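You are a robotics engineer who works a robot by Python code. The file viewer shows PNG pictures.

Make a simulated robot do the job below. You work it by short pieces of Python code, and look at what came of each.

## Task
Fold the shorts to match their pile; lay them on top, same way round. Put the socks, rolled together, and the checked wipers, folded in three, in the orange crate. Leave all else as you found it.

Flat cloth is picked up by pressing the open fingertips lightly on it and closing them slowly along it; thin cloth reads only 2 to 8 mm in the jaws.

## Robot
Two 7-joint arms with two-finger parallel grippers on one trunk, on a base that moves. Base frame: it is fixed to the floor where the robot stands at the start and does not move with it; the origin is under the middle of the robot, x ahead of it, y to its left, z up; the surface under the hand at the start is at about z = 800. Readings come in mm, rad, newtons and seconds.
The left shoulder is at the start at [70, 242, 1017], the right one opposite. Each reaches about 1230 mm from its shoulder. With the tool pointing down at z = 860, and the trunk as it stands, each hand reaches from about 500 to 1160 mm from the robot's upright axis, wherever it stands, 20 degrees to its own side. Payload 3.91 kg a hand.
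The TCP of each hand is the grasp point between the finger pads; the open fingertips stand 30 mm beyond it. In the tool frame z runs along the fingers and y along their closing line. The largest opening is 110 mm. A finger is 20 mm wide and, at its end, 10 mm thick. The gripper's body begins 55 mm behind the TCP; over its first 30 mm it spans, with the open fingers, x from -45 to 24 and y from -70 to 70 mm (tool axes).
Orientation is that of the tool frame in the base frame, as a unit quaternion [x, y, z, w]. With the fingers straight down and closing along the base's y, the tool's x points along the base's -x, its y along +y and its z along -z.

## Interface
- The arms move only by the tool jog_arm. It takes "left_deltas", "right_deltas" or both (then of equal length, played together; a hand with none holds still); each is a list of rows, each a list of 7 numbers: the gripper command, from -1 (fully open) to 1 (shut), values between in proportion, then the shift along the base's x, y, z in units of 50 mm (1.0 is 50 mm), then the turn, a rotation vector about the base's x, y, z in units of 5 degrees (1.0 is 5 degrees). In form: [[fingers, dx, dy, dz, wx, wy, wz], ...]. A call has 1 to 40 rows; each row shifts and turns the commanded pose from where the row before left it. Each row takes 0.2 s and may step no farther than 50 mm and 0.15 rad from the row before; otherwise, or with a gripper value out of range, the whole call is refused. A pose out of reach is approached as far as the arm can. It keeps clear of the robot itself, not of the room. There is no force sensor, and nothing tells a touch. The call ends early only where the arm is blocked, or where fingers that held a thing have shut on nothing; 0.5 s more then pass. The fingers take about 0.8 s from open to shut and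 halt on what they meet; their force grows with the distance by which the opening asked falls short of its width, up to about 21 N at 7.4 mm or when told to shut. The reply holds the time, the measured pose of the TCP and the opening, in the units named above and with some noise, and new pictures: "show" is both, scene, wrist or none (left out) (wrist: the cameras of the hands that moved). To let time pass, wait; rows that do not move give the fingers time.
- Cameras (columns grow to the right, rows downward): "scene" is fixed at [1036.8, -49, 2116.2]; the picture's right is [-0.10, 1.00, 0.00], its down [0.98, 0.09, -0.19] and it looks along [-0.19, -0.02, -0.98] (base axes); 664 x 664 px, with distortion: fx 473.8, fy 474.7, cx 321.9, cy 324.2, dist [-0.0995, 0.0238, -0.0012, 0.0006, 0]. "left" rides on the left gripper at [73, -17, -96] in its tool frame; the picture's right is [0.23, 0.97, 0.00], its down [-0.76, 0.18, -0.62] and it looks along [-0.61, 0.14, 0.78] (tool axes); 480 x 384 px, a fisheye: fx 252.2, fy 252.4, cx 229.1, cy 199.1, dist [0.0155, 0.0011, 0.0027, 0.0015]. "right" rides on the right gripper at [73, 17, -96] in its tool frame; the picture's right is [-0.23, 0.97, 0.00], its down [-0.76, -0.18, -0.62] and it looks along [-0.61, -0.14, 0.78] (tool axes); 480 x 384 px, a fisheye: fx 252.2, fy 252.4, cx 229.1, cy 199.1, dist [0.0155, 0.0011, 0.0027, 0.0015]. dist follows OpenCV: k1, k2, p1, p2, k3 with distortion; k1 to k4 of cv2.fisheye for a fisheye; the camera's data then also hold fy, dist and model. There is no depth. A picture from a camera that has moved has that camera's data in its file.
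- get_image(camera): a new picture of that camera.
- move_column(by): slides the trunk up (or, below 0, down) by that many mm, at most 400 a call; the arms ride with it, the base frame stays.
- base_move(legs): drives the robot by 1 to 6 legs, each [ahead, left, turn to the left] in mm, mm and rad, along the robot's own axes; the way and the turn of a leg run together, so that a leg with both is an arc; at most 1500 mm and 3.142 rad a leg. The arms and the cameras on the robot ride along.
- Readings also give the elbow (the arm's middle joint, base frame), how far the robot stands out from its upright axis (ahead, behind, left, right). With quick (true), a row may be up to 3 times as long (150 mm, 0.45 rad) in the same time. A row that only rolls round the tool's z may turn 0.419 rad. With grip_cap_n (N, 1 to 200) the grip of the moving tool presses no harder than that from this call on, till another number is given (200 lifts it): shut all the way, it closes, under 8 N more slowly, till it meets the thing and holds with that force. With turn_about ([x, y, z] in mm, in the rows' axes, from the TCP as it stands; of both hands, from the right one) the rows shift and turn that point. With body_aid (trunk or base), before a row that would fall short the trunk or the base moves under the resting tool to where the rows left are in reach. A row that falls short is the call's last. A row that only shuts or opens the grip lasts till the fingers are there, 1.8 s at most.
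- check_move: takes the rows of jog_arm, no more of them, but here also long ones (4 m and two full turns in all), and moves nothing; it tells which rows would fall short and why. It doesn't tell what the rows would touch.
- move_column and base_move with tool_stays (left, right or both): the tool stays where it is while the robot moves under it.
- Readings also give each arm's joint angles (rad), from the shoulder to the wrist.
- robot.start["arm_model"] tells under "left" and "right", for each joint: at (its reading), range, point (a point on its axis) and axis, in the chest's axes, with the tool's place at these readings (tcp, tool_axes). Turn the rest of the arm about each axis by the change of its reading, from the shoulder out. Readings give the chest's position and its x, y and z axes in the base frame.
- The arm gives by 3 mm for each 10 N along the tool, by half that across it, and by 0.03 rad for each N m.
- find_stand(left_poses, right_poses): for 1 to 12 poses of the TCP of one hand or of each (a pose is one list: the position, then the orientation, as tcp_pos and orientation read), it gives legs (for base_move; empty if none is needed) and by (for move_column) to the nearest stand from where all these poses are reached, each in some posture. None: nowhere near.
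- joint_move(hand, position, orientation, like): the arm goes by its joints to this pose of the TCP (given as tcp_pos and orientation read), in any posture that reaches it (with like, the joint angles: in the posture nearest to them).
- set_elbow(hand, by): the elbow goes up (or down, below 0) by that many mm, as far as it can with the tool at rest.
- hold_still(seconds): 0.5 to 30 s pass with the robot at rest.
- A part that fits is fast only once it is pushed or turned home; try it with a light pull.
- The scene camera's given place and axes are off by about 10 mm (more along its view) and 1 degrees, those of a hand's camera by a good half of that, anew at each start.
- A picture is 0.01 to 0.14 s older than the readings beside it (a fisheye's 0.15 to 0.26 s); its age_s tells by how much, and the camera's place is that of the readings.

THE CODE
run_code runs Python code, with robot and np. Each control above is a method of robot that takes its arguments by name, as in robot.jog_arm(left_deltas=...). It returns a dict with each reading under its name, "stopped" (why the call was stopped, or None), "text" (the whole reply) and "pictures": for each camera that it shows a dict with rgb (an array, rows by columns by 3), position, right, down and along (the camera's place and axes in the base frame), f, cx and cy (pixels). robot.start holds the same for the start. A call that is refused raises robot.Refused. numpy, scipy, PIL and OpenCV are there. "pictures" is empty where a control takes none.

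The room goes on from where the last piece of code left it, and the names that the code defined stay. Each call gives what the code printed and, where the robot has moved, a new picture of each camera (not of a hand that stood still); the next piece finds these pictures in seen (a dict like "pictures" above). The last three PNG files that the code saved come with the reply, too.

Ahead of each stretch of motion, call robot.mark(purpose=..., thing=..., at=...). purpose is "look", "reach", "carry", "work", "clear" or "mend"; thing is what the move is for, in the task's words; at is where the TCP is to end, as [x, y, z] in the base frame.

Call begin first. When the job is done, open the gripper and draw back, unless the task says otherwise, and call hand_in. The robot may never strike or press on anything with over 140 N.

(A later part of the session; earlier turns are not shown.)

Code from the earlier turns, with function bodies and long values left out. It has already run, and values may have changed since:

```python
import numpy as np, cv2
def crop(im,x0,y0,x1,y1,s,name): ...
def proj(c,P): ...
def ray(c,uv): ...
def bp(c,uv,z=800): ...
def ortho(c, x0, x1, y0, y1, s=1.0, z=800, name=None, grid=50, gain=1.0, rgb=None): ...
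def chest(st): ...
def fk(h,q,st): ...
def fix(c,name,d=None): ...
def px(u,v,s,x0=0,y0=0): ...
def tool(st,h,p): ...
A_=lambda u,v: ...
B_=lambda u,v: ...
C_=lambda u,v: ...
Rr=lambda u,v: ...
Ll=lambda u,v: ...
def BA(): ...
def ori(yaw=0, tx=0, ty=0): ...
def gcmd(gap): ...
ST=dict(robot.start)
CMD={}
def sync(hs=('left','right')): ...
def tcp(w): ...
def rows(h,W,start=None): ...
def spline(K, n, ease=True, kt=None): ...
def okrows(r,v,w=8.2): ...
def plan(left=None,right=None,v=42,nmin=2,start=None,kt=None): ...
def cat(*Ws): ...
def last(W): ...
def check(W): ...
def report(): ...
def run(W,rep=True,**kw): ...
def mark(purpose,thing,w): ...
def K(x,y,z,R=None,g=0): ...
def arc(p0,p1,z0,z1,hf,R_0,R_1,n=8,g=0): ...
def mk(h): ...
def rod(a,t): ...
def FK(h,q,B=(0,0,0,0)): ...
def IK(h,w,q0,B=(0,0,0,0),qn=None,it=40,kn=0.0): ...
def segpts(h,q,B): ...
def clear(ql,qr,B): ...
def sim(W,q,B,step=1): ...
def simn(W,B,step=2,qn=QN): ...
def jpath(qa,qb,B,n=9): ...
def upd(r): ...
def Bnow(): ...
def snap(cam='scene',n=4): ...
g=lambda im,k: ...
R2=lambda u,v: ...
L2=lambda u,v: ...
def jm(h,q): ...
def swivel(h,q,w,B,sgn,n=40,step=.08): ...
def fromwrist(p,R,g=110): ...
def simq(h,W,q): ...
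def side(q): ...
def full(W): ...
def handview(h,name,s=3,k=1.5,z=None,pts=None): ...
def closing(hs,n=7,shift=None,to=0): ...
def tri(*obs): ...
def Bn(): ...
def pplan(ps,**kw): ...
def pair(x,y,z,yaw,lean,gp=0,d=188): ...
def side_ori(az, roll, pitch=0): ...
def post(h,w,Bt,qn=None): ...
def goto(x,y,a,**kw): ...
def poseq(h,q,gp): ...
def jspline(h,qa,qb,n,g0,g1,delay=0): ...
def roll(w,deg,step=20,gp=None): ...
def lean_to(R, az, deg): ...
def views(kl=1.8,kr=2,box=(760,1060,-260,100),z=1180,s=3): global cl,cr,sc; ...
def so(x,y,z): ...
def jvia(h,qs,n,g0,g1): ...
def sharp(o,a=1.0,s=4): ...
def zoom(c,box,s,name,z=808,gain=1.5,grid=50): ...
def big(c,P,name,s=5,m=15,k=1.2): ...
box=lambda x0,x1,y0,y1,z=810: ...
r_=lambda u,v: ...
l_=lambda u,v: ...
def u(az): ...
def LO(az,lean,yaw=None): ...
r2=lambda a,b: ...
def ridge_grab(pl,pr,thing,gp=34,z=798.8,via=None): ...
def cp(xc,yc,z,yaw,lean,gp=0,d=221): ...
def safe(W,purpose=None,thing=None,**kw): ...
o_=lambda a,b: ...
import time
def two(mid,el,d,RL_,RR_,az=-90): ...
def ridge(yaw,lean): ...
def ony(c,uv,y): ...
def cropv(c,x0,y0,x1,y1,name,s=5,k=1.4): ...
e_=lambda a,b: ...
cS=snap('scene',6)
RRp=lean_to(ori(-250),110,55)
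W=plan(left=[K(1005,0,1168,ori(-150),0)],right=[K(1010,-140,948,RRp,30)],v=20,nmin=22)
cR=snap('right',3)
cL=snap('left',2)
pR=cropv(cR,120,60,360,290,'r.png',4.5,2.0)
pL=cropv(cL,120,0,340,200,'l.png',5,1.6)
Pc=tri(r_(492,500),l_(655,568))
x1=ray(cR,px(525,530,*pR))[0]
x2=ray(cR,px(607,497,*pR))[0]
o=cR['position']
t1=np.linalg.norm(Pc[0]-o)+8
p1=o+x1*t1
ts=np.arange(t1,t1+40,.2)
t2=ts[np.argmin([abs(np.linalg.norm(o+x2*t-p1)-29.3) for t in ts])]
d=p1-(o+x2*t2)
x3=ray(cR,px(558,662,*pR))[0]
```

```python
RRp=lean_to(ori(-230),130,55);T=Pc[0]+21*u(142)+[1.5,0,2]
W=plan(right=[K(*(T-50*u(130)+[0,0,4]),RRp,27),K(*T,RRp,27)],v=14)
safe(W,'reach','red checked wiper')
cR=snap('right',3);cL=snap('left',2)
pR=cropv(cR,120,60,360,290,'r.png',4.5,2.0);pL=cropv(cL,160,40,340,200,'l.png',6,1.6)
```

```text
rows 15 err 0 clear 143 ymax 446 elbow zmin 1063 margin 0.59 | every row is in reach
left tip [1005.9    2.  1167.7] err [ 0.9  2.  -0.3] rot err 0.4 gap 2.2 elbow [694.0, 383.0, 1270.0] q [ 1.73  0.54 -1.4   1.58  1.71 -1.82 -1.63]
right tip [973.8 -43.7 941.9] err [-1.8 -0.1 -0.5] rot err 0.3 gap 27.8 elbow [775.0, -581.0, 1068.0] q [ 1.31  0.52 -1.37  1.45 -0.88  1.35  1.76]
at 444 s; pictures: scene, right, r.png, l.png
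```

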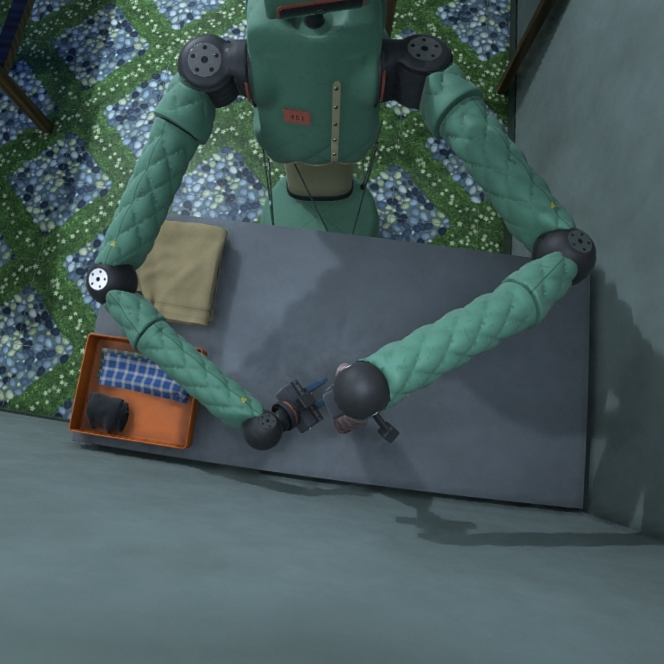

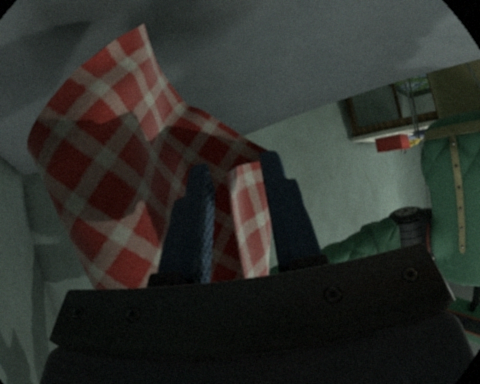

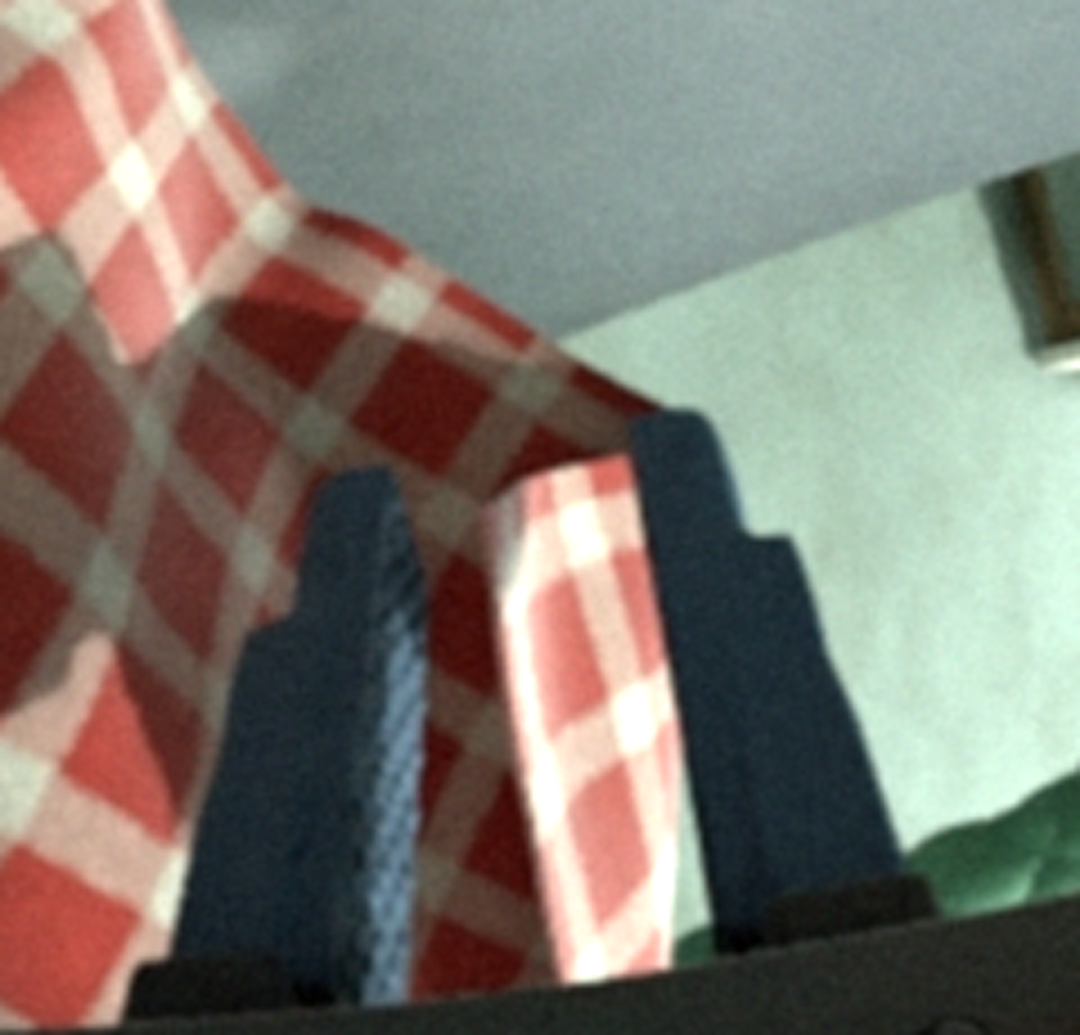

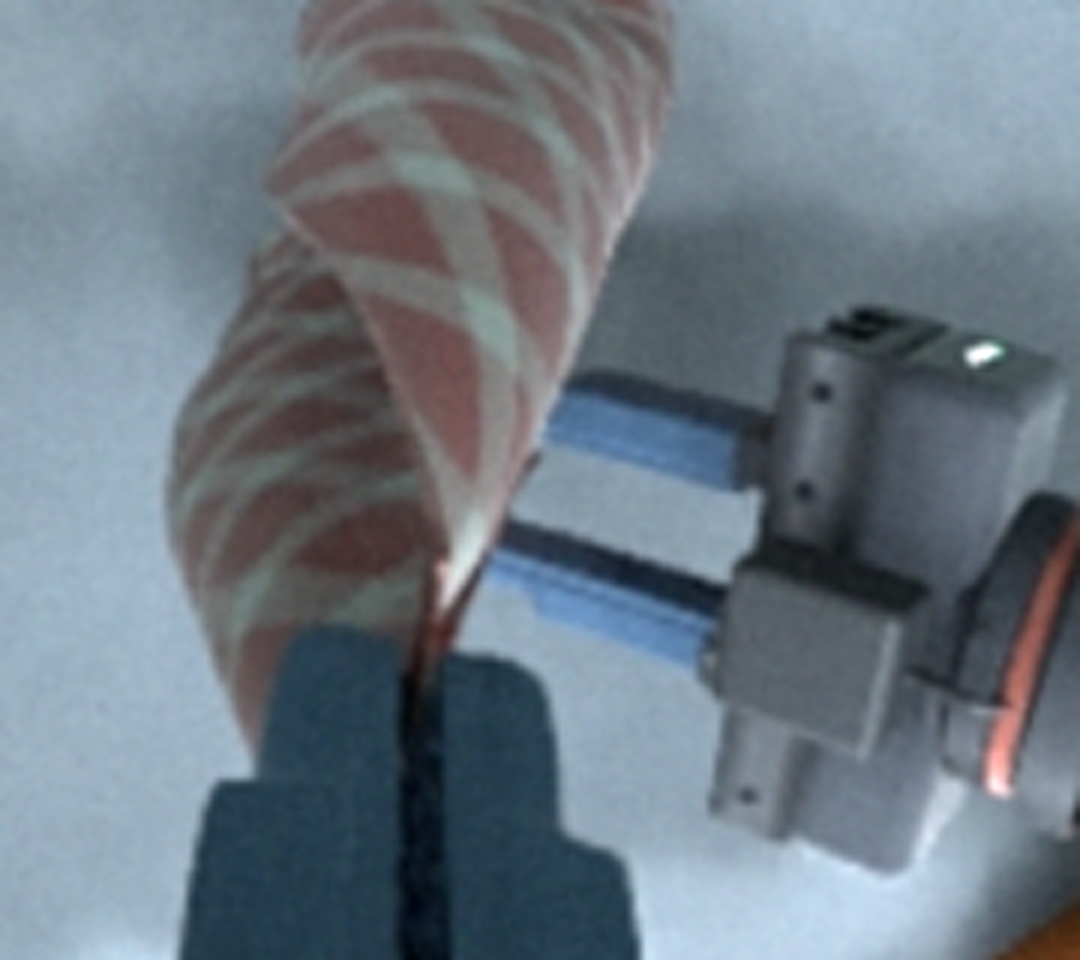

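```python
mark('work','red checked wiper',CMD['right'])
run(closing(['right'],4,shift={'right':3*u(130)+[0,0,-2]}))
if ST['right_finger_gap']>1.4:
    ps=[two((1010,-40,1064),-55,222,lean_to(ori(-142),-80,10),lean_to(ori(-243),117,42),-108),
        two((1048,-70,1082),-27,221,lean_to(ori(-128),-78,22),lean_to(ori(-257),103,25),-95),
        two((1085,-95,1082),0,226,lean_to(ori(-115),-75,33),lean_to(ori(-267),90,10))]
    W=pplan(ps,v=30);print([round(np.linalg.norm(a[0]-b[0])) for a,b in zip(W['left'],W['right'])])
    safe(W,'work','red checked wiper');time.sleep(2)
    cR=snap('right',2);cL=snap('left',2);cS=snap('scene',3)
    pR=cropv(cR,100,0,380,240,'r.png',4,1.8);pL=cropv(cL,100,0,380,240,'l.png',4,1.5);pS=cropv(cS,230,390,390,470,'s.png',8,1.4)
```

```text
left tip [1005.9    2.  1167.7] err [ 0.9  2.  -0.3] rot err 0.4 gap 2.2 elbow [694.0, 383.0, 1270.0] q [ 1.73  0.54 -1.4   1.58  1.71 -1.82 -1.63]
right tip [972.2 -41.7 940.7] err [-1.4 -0.4  0.3] rot err 0.5 gap 1.9 elbow [775.0, -580.0, 1067.0] q [ 1.31  0.52 -1.37  1.45 -0.87  1.35  1.77]
[232, 229, 225, 222, 220, 218, 219, 220, 220, 222, 225, 226]
rows 12 err 0 clear 138 ymax 500 elbow zmin 1065 margin 0.20 | every row is in reach
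left tip [1086.1   18.6 1081.8] err [ 1.1  0.6 -0.2] rot err 0.2 gap 2.2 elbow [662.0, 437.0, 1157.0] q [ 1.48  0.66 -1.26  1.52  1.78 -1.32 -1.26]
right tip [1083.3 -207.8 1082.1] err [-1.7  0.2  0.1] rot err 0.4 gap 1.9 elbow [757.0, -636.0, 1272.0] q [ 1.76  0.64 -1.63  1.51 -1.32  1.49  2.48]
at 450 s; pictures: scene, right, left, r.png, l.png, s.png
```

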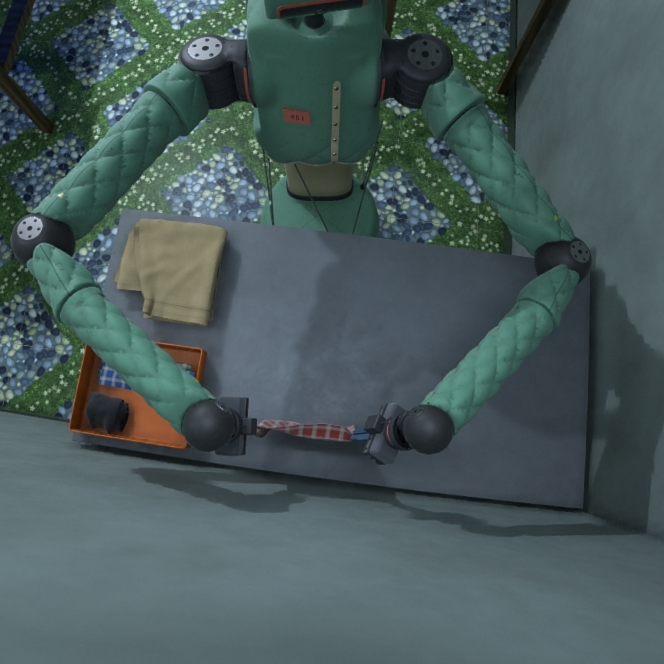

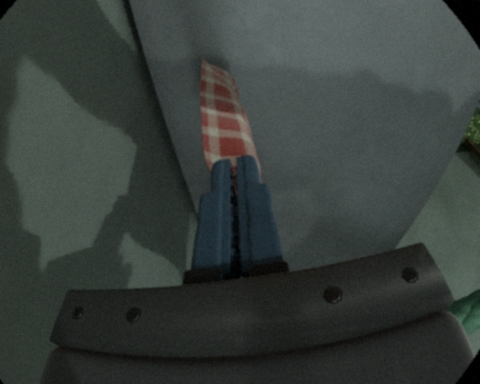

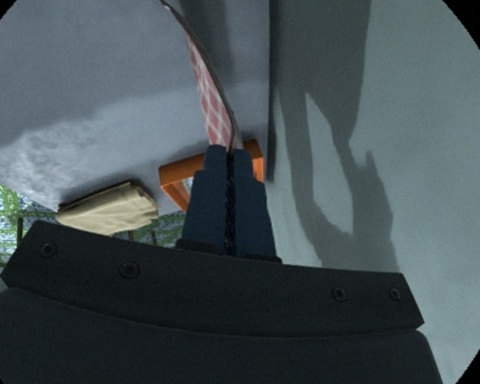

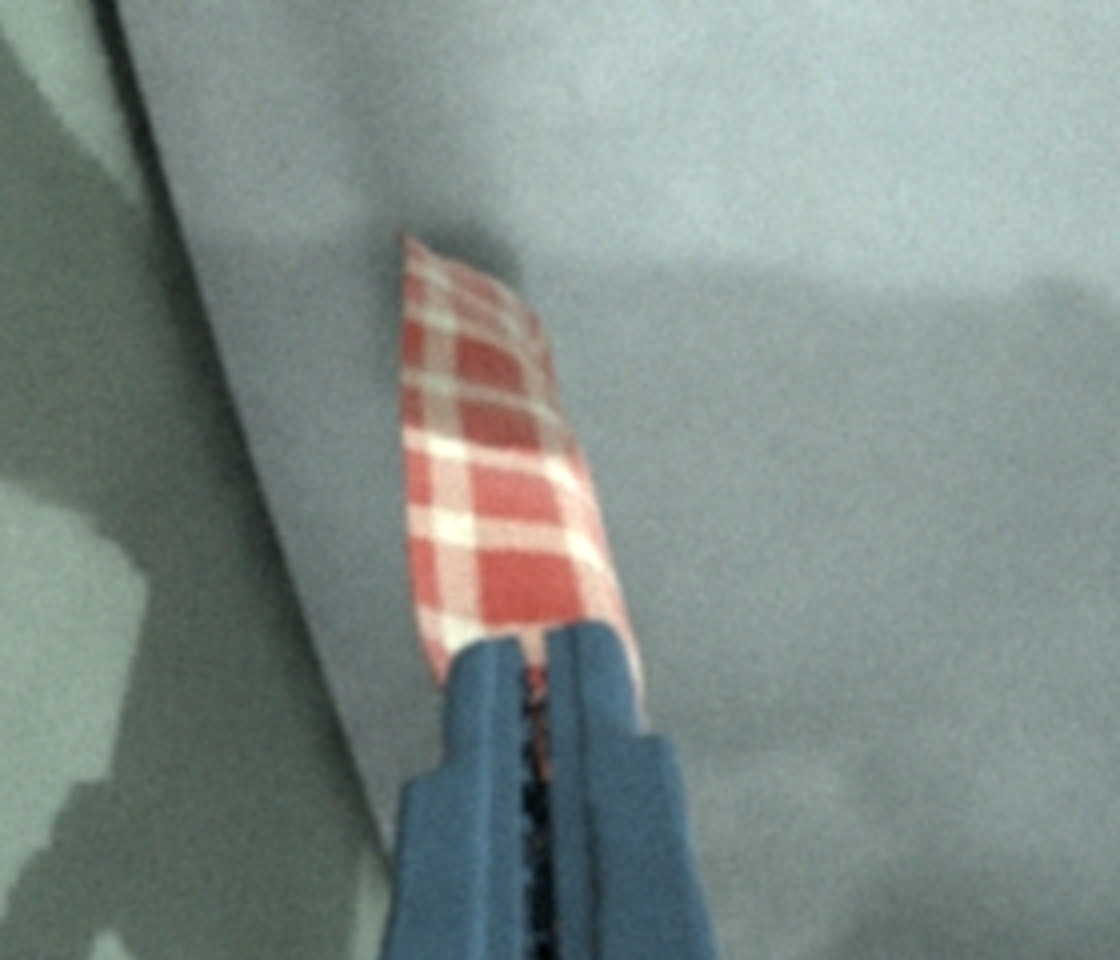

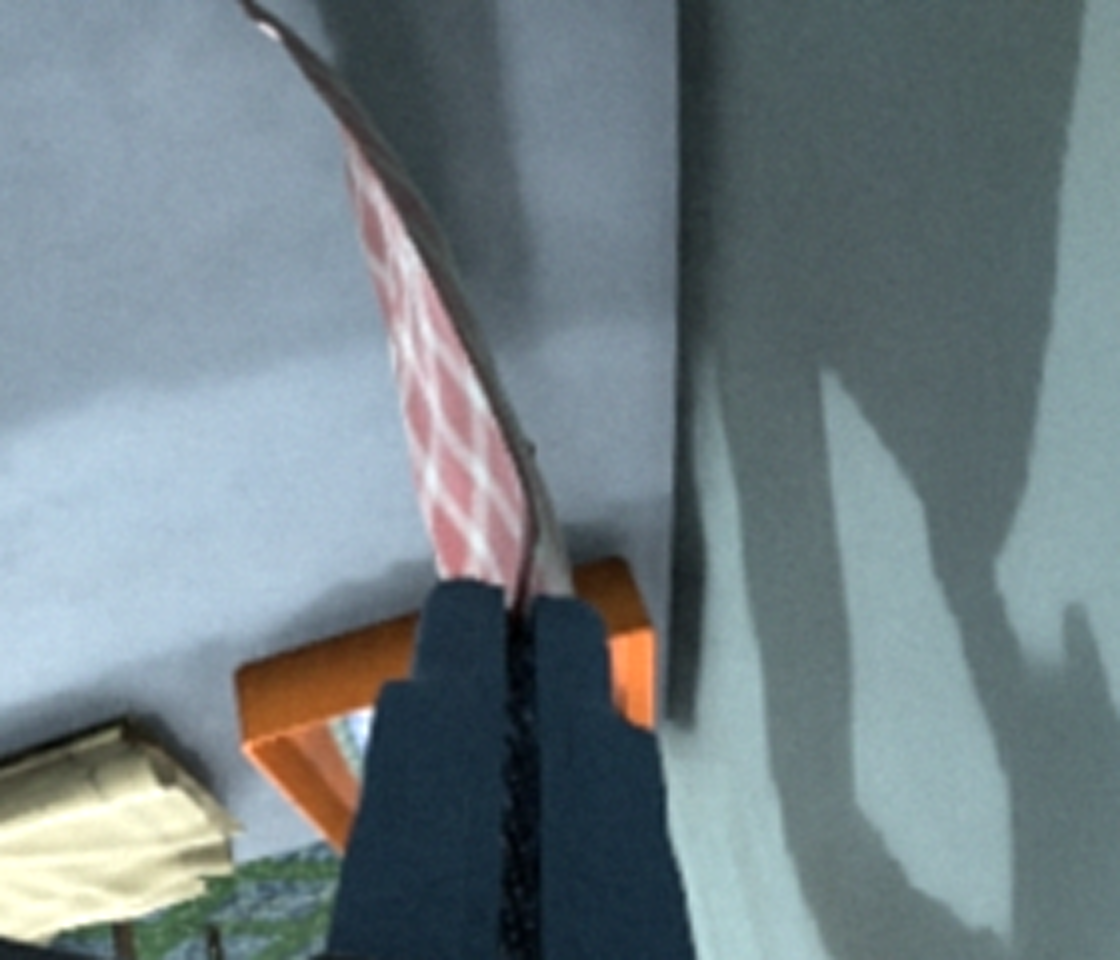

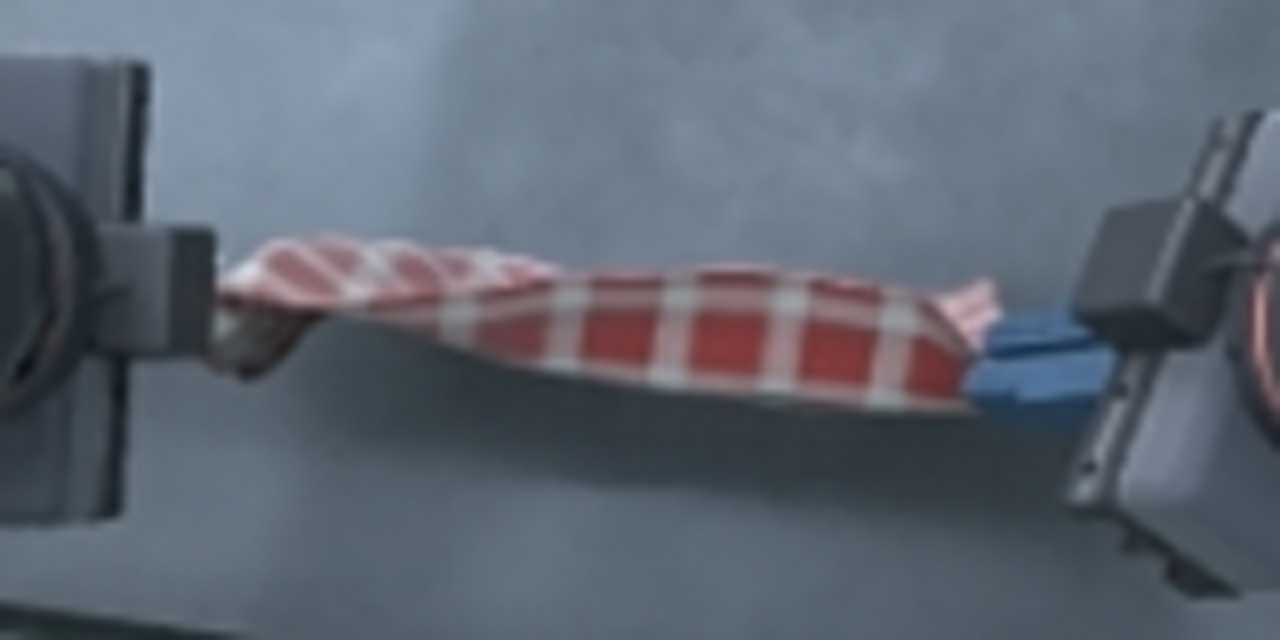

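```python
RLe=lean_to(ori(-132),-44,42);RRe=lean_to(ori(-243),25,36)
W=plan(left=[K(1072,19,1052,CMD['left'][1],0),K(1025,19,1018,lean_to(ori(-118),-70,34),0),K(925,20,925,lean_to(ori(-124),-57,38),0),K(818,20,815,RLe,0)],
       right=[K(1072,-208,1052,CMD['right'][1],0),K(1025,-208,1018,lean_to(ori(-262),60,12),0),K(925,-209,925,lean_to(ori(-253),32,24),0),K(808,-209,815,RRe,0)],v=27)
safe(W,'work','red checked wiper')
cS=snap('scene',4);ortho(cS,720,1160,-330,150,2.2,z=802,name='o.png',gain=1.4)
```

```text
rows 18 err 0 clear 182 ymax 626 elbow zmin 1032 margin 0.05 | every row is in reach
left tip [819.   20.4 815.2] err [1.  0.4 0.2] rot err 0.4 gap 2.2 elbow [474.0, 562.0, 1036.0] q [ 1.05  1.02 -1.44  2.27  0.81 -0.83 -1.01]
right tip [ 806.1 -209.1  815.8] err [-1.9 -0.1  0.8] rot err 0.4 gap 1.9 elbow [655.0, -760.0, 1063.0] q [ 1.23  0.91 -1.67  2.38 -2.59  1.25  2.82]
at 454 s; pictures: scene, right, left, o.png
```

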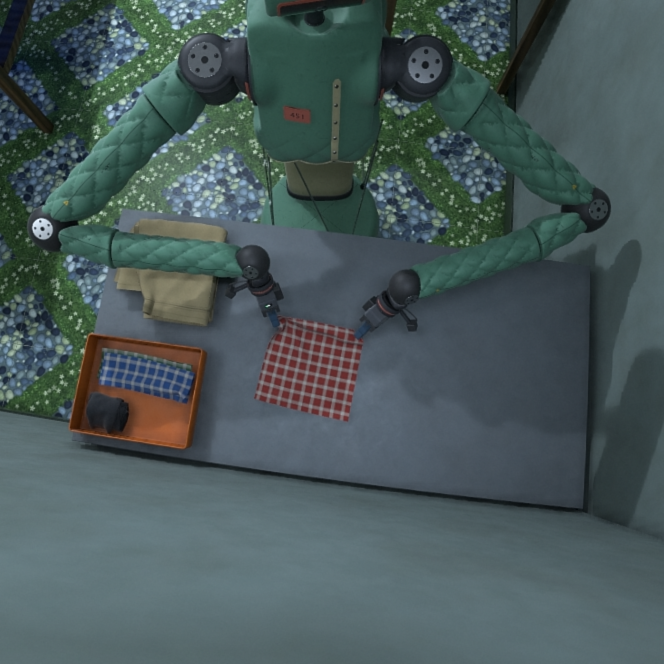

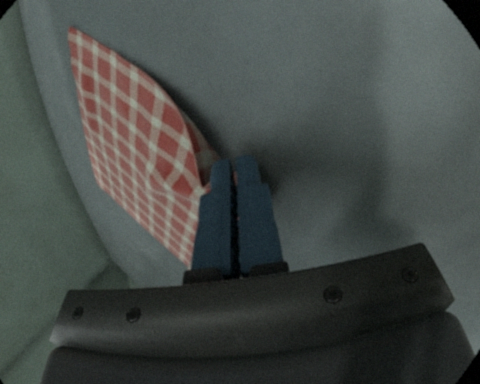

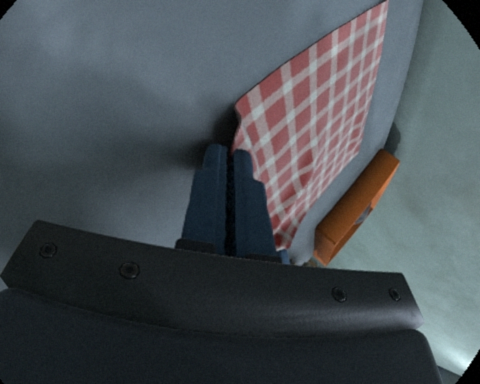

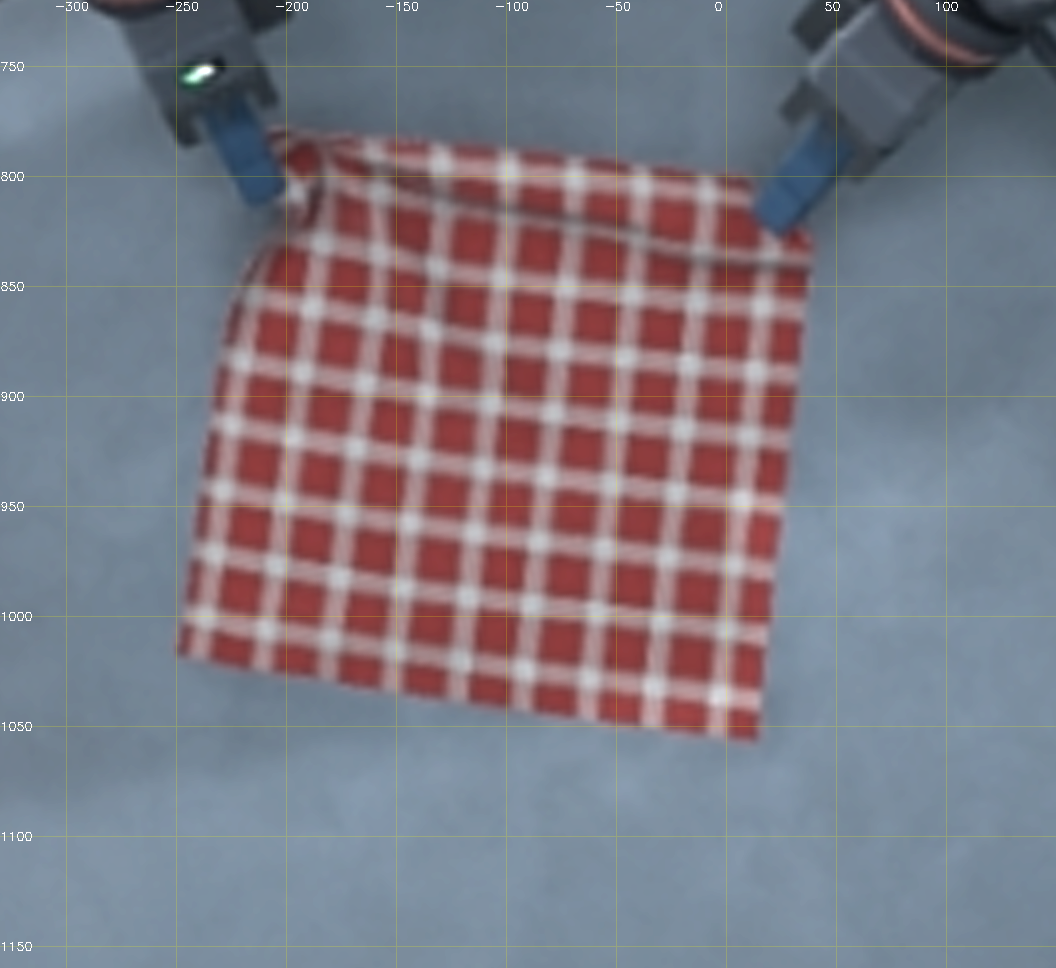

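```python
RRe2=lean_to(ori(-238),30,30)
W=plan(right=[K(776,-208,812,RRe2,0)],left=[K(810,21,814,RLe,0)],v=12)
W2=plan(right=[K(773,-210,814,RRe2,16),K(755,-222,826,lean_to(ori(-240),30,22),20),K(775,-218,866,lean_to(ori(-250),30,12),26)],
        left=[K(807,24,817,RLe,16),K(790,40,828,RLe,20),K(802,35,866,lean_to(ori(-120),-44,24),26)],start=last(W),v=22,kt=[0,3,5,8])
q=full(cat(W,W2))
if 'every row' in check(cat(W,W2)):
    run(W,rep=False);mark('clear','red checked wiper',W2['left'][-1]);run(W2)
cS=snap('scene',6);ortho(cS,720,1160,-330,150,2.2,z=801,name='o.png',gain=1.4)
ortho(cS,880,1180,-740,-390,3,z=818,name='o2.png',gain=1.4,grid=25)
```

```text
rows 14 err 0 clear 177 ymax 644 elbow zmin 1031 margin 0.09 | every row is in reach
left tip [803.2  35.2 866.1] err [1.2 0.2 0.1] rot err 0.3 gap 25.3 elbow [517.0, 549.0, 1071.0] q [ 1.2   0.97 -1.41  2.28  1.13 -1.21 -0.86]
right tip [ 773.3 -217.7  866.4] err [-1.7  0.3  0.4] rot err 0.4 gap 25.3 elbow [686.0, -741.0, 1114.0] q [ 1.38  0.87 -1.6   2.34 -1.97  1.42  2.81]
at 458 s; pictures: scene, right, left, o.png, o2.png
```

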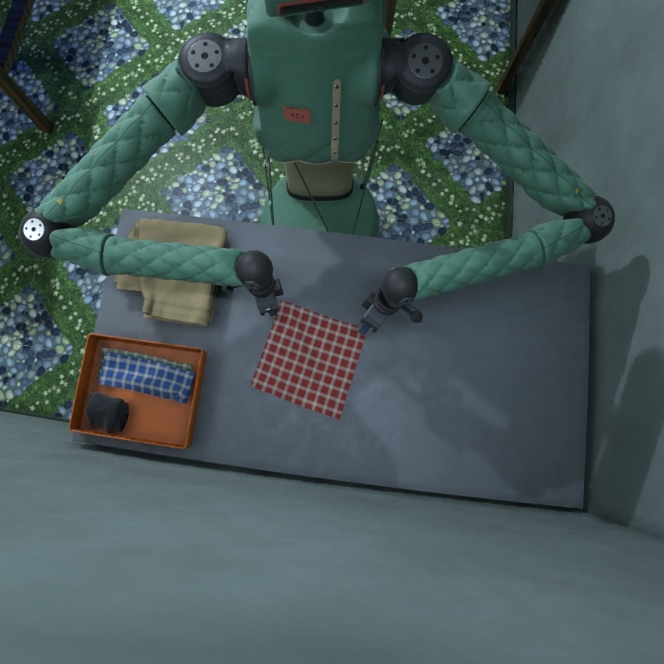

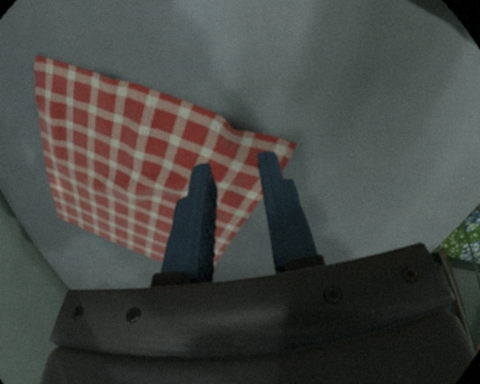

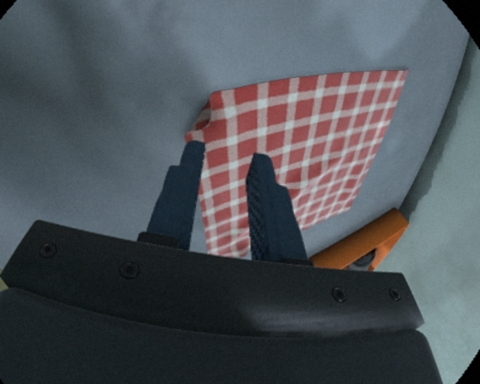

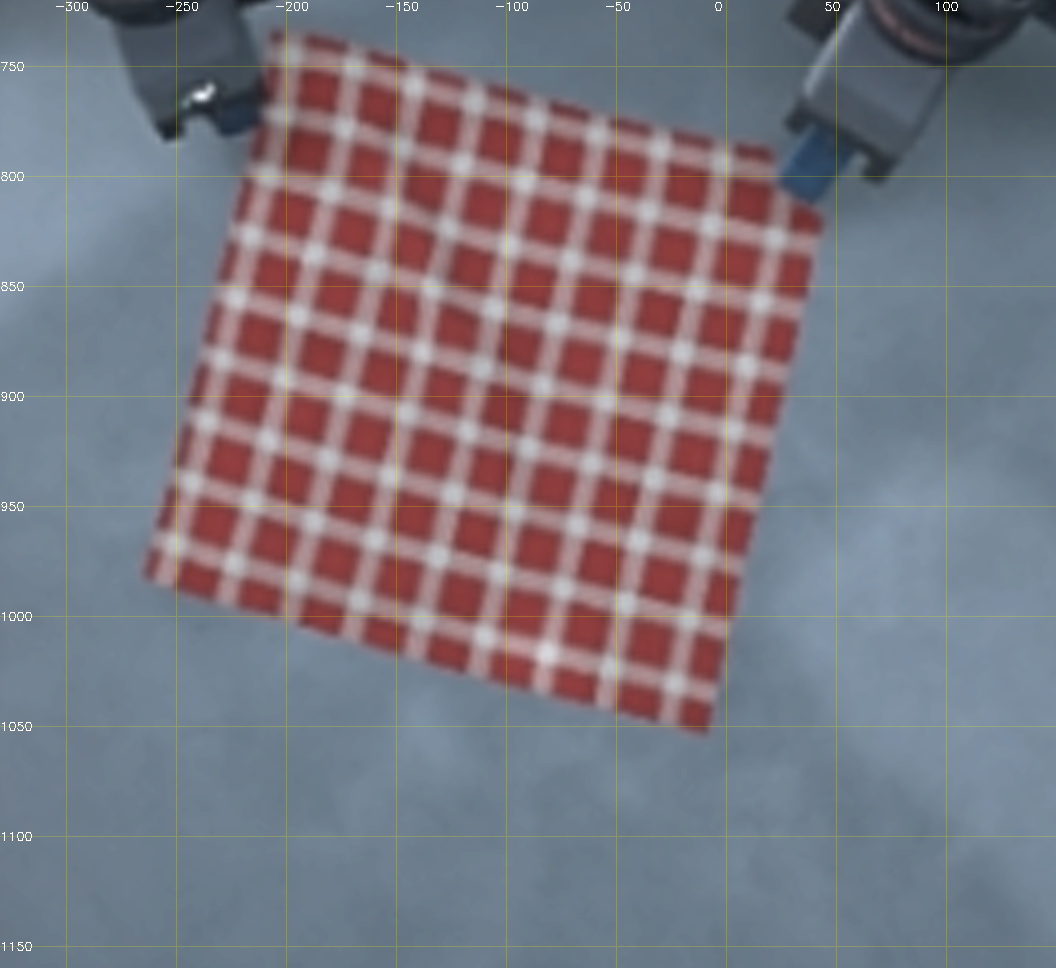

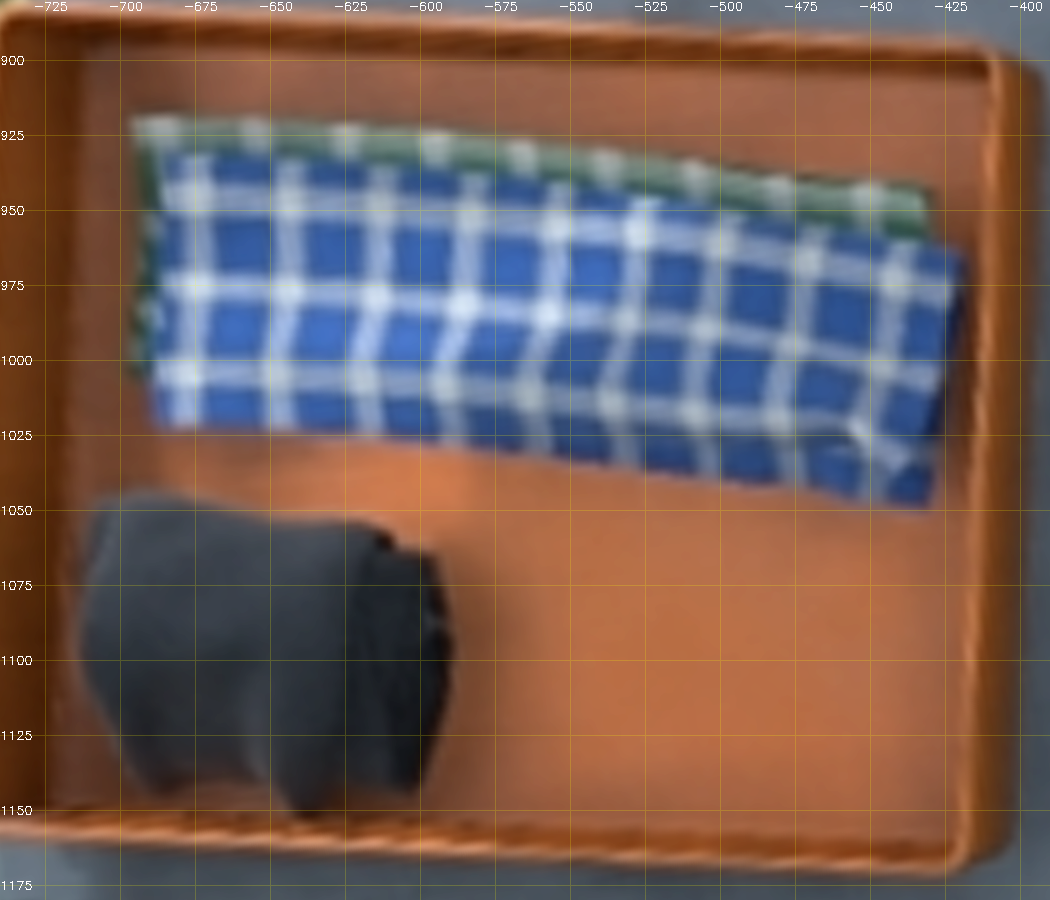

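```python
for RF in(-180,0):
    W=ridge_grab((964.5,-11.5),(909,-222.8),'red',z=798.2);q=full(W);print(q['right'].round(2))
```

```text
yaw -14.7 d 218.5
rows 13 err 14 clear 114 ymax 608 elbow zmin 938 margin 0.00 | every row is in reach
[ 0.95  0.68 -1.1   1.92 -2.01  1.76  3.  ]
yaw -14.7 d 218.5
rows 23 err 0 clear 74 ymax 611 elbow zmin 1051 margin 0.18 | every row is in reach
[ 1.48  0.73 -1.78  1.92 -1.74  1.34 -0.01]
at 458 s; pictures: scene
```

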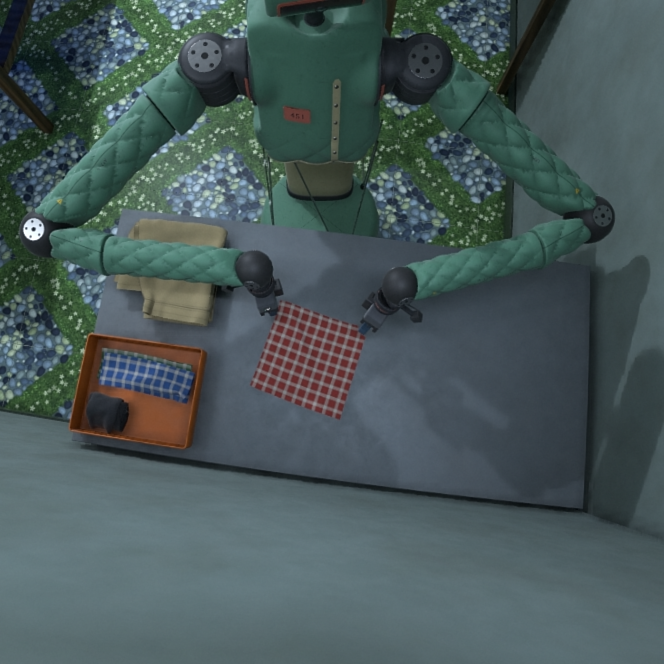

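```python
RF=0
if safe(W,'reach','red checked wiper'):
    handview('right','r.png',2.5,1.6);handview('left','l.png',2.5,1.4)
```

```text
rows 23 err 0 clear 74 ymax 611 elbow zmin 1051 margin 0.18 | every row is in reach
left tip [966.3 -11.4 801.4] err [1.8 0.1 3.2] rot err 0.2 gap 33.6 elbow [672.0, 398.0, 1057.1] q [ 1.28  0.57 -1.48  1.7   1.31 -1.53 -0.79]
right tip [ 907.4 -223.7  801.2] err [-1.6 -0.9  3. ] rot err 0.3 gap 33.0 elbow [735.0, -682.0, 1143.0] q [ 1.48  0.73 -1.78  1.93 -1.74  1.35 -0.01]
at 464 s; pictures: scene, right, left, r.png, l.png
```

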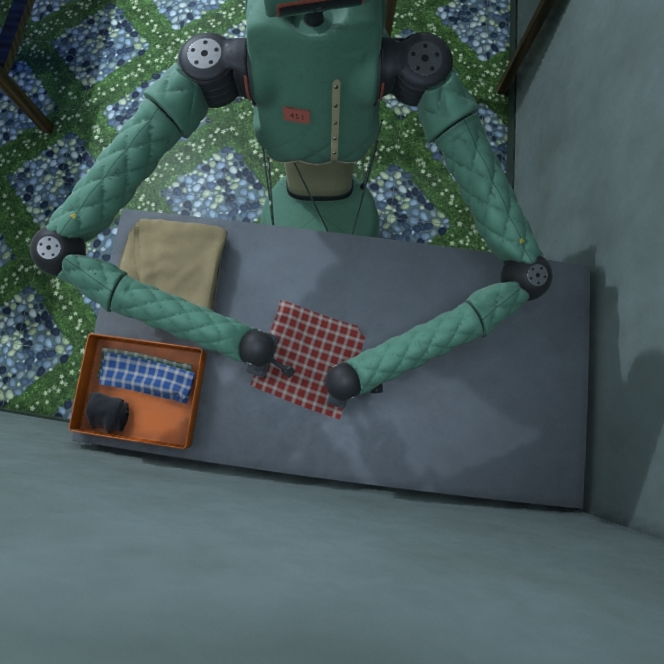

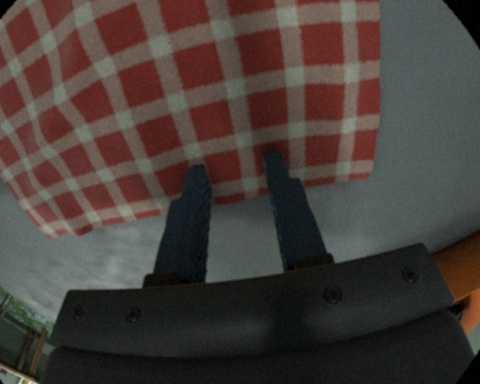

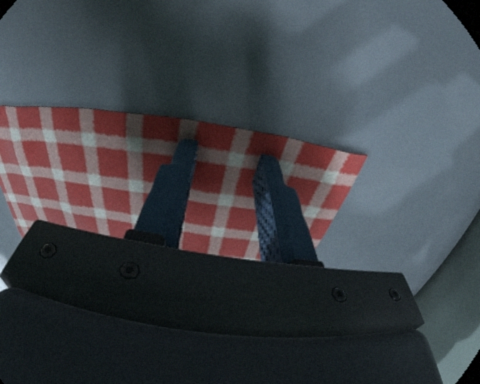

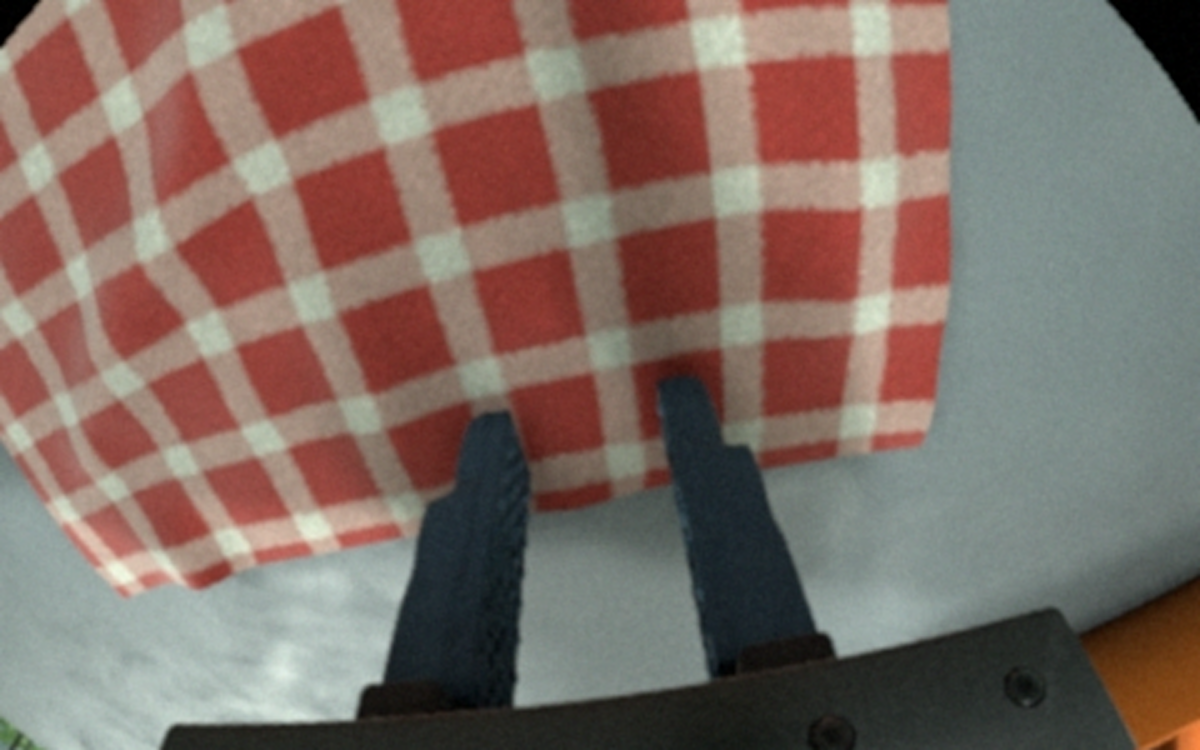

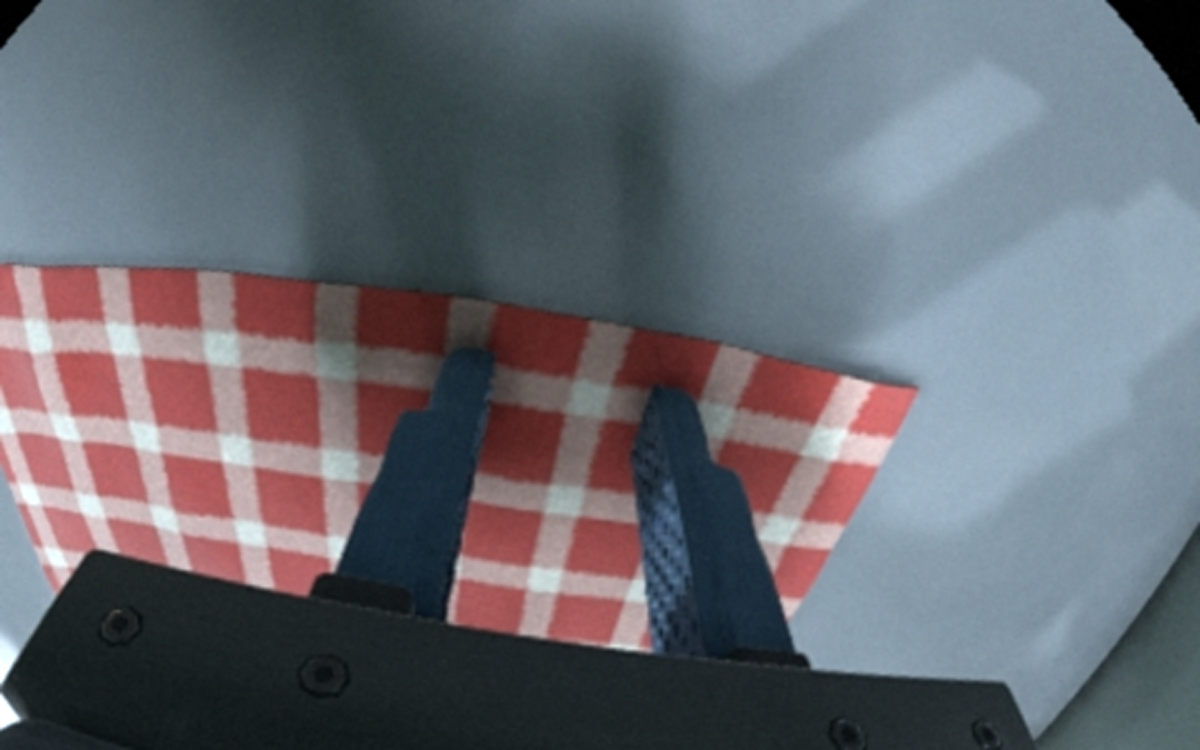

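```python
mark('work','red checked wiper',CMD['left'])
run(closing(['left','right'],7))
cR=snap('right',2);cL=snap('left',2)
pR=cropv(cR,140,60,380,220,'r.png',5,2.0);pL=cropv(cL,120,80,360,240,'l.png',5,1.6)
```

```text
left tip [966.5 -11.5 801.5] err [ 2.  -0.   3.3] rot err 0.2 gap 2.6 elbow [673.0, 399.0, 1061.0] q [ 1.29  0.57 -1.5   1.7   1.32 -1.52 -0.78]
right tip [ 908.2 -223.3  801.3] err [-0.8 -0.5  3.1] rot err 0.3 gap 1.9 elbow [735.0, -683.0, 1143.0] q [ 1.48  0.74 -1.77  1.93 -1.74  1.35 -0.  ]
at 467 s; pictures: scene, right, left, r.png, l.png
```

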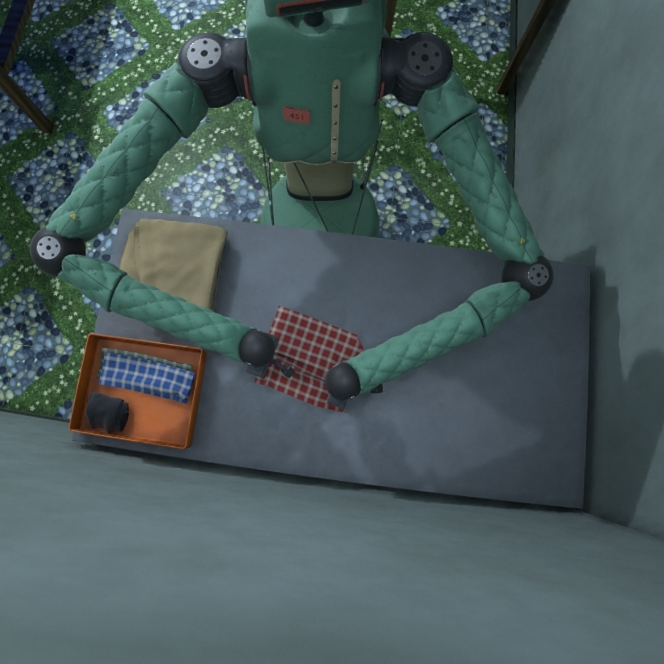

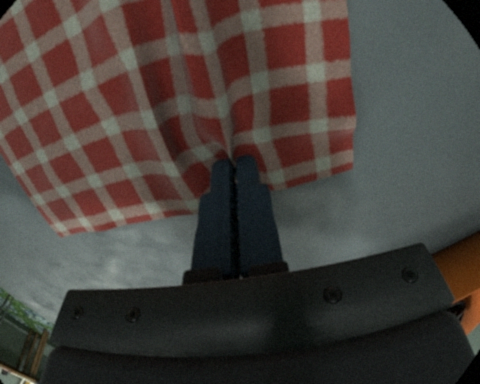

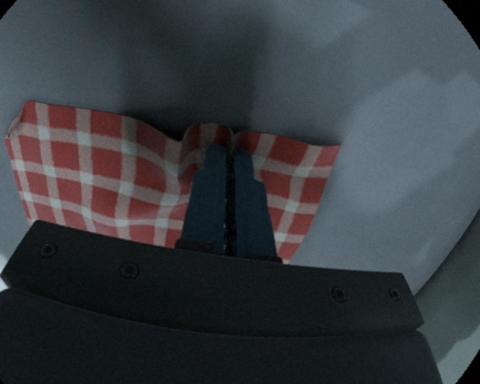

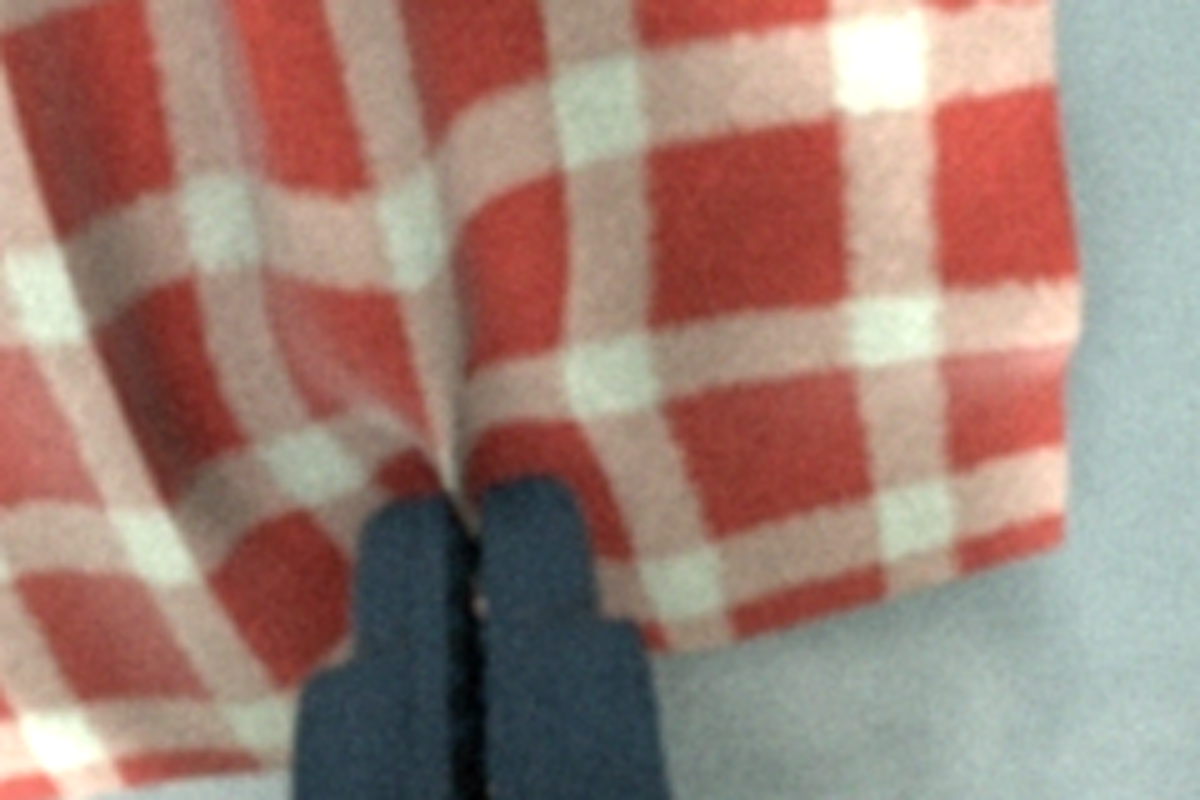

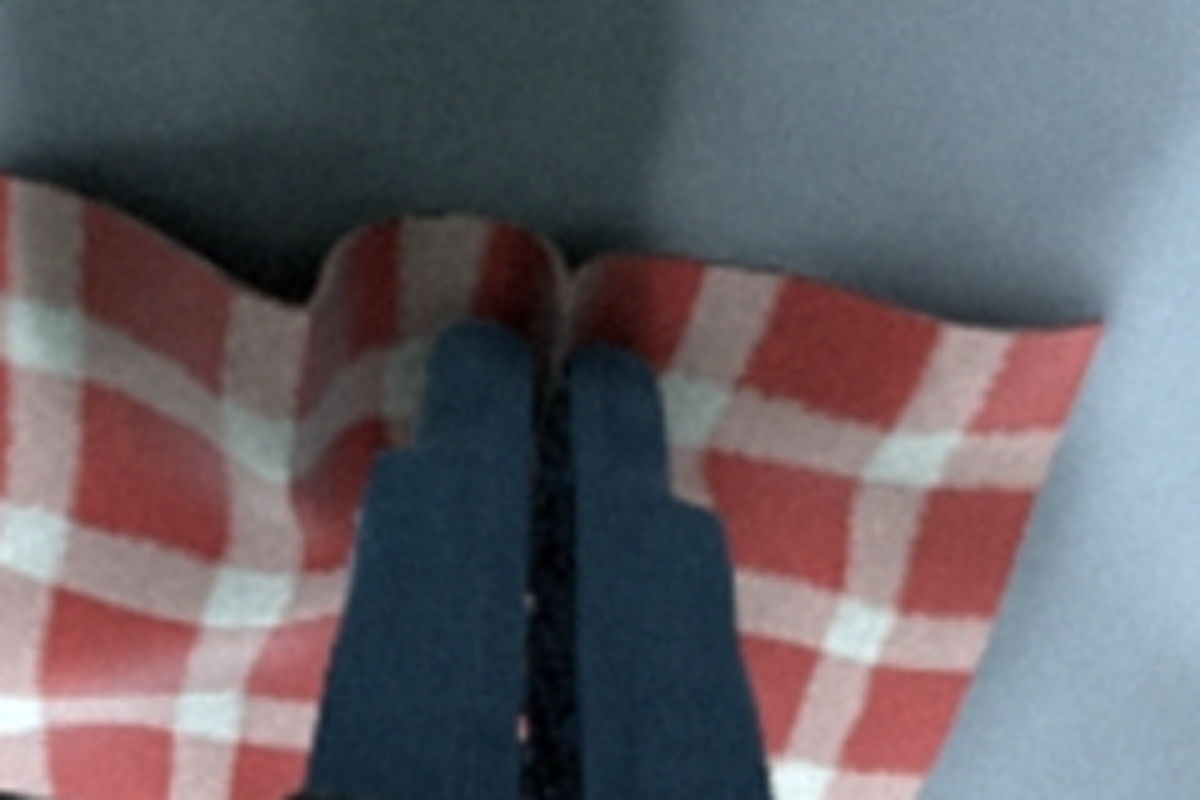

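```python
def cp(xc,yc,z,yaw,lean,gp=0,d=220):
    a=np.radians(yaw);return pair(xc-d/2*np.sin(a),yc+d/2*np.cos(a),z,yaw,lean,gp,d)
W=pplan([cp(928,-118,860,-14.5,0),cp(925,-160,1000,-13,0),cp(980,-310,1062,-10,0),cp(1020,-480,1060,-8,0),cp(1023,-555,1040,-8,0),cp(1023,-561,1012,-8,0)],v=40)
safe(W,'carry','red checked wiper');time.sleep(1.5)
cR=snap('right',2);cL=snap('left',2)
pR=cropv(cR,80,0,400,240,'r.png',4,1.6);pL=cropv(cL,80,20,400,260,'l.png',4,1.5)
```

```text
rows 22 err 0 clear 74 ymax 471 elbow zmin 1057 margin 0.15 | every row is in reach
left tip [1039.8 -453.7 1011.1] err [ 1.5 -1.6 -0.9] rot err 0.2 gap 2.6 elbow [770.0, -20.0, 1186.0] q [ 1.56 -0.24 -1.42  0.96  1.47 -1.68 -0.61]
right tip [1005.9 -672.3 1011.5] err [-1.8 -2.4 -0.5] rot err 0.2 gap 1.9 elbow [535.0, -865.0, 1214.0] q [ 1.71  1.24 -1.64  1.64 -1.53  1.62 -0.95]
at 473 s; pictures: scene, right, left, r.png, l.png
```

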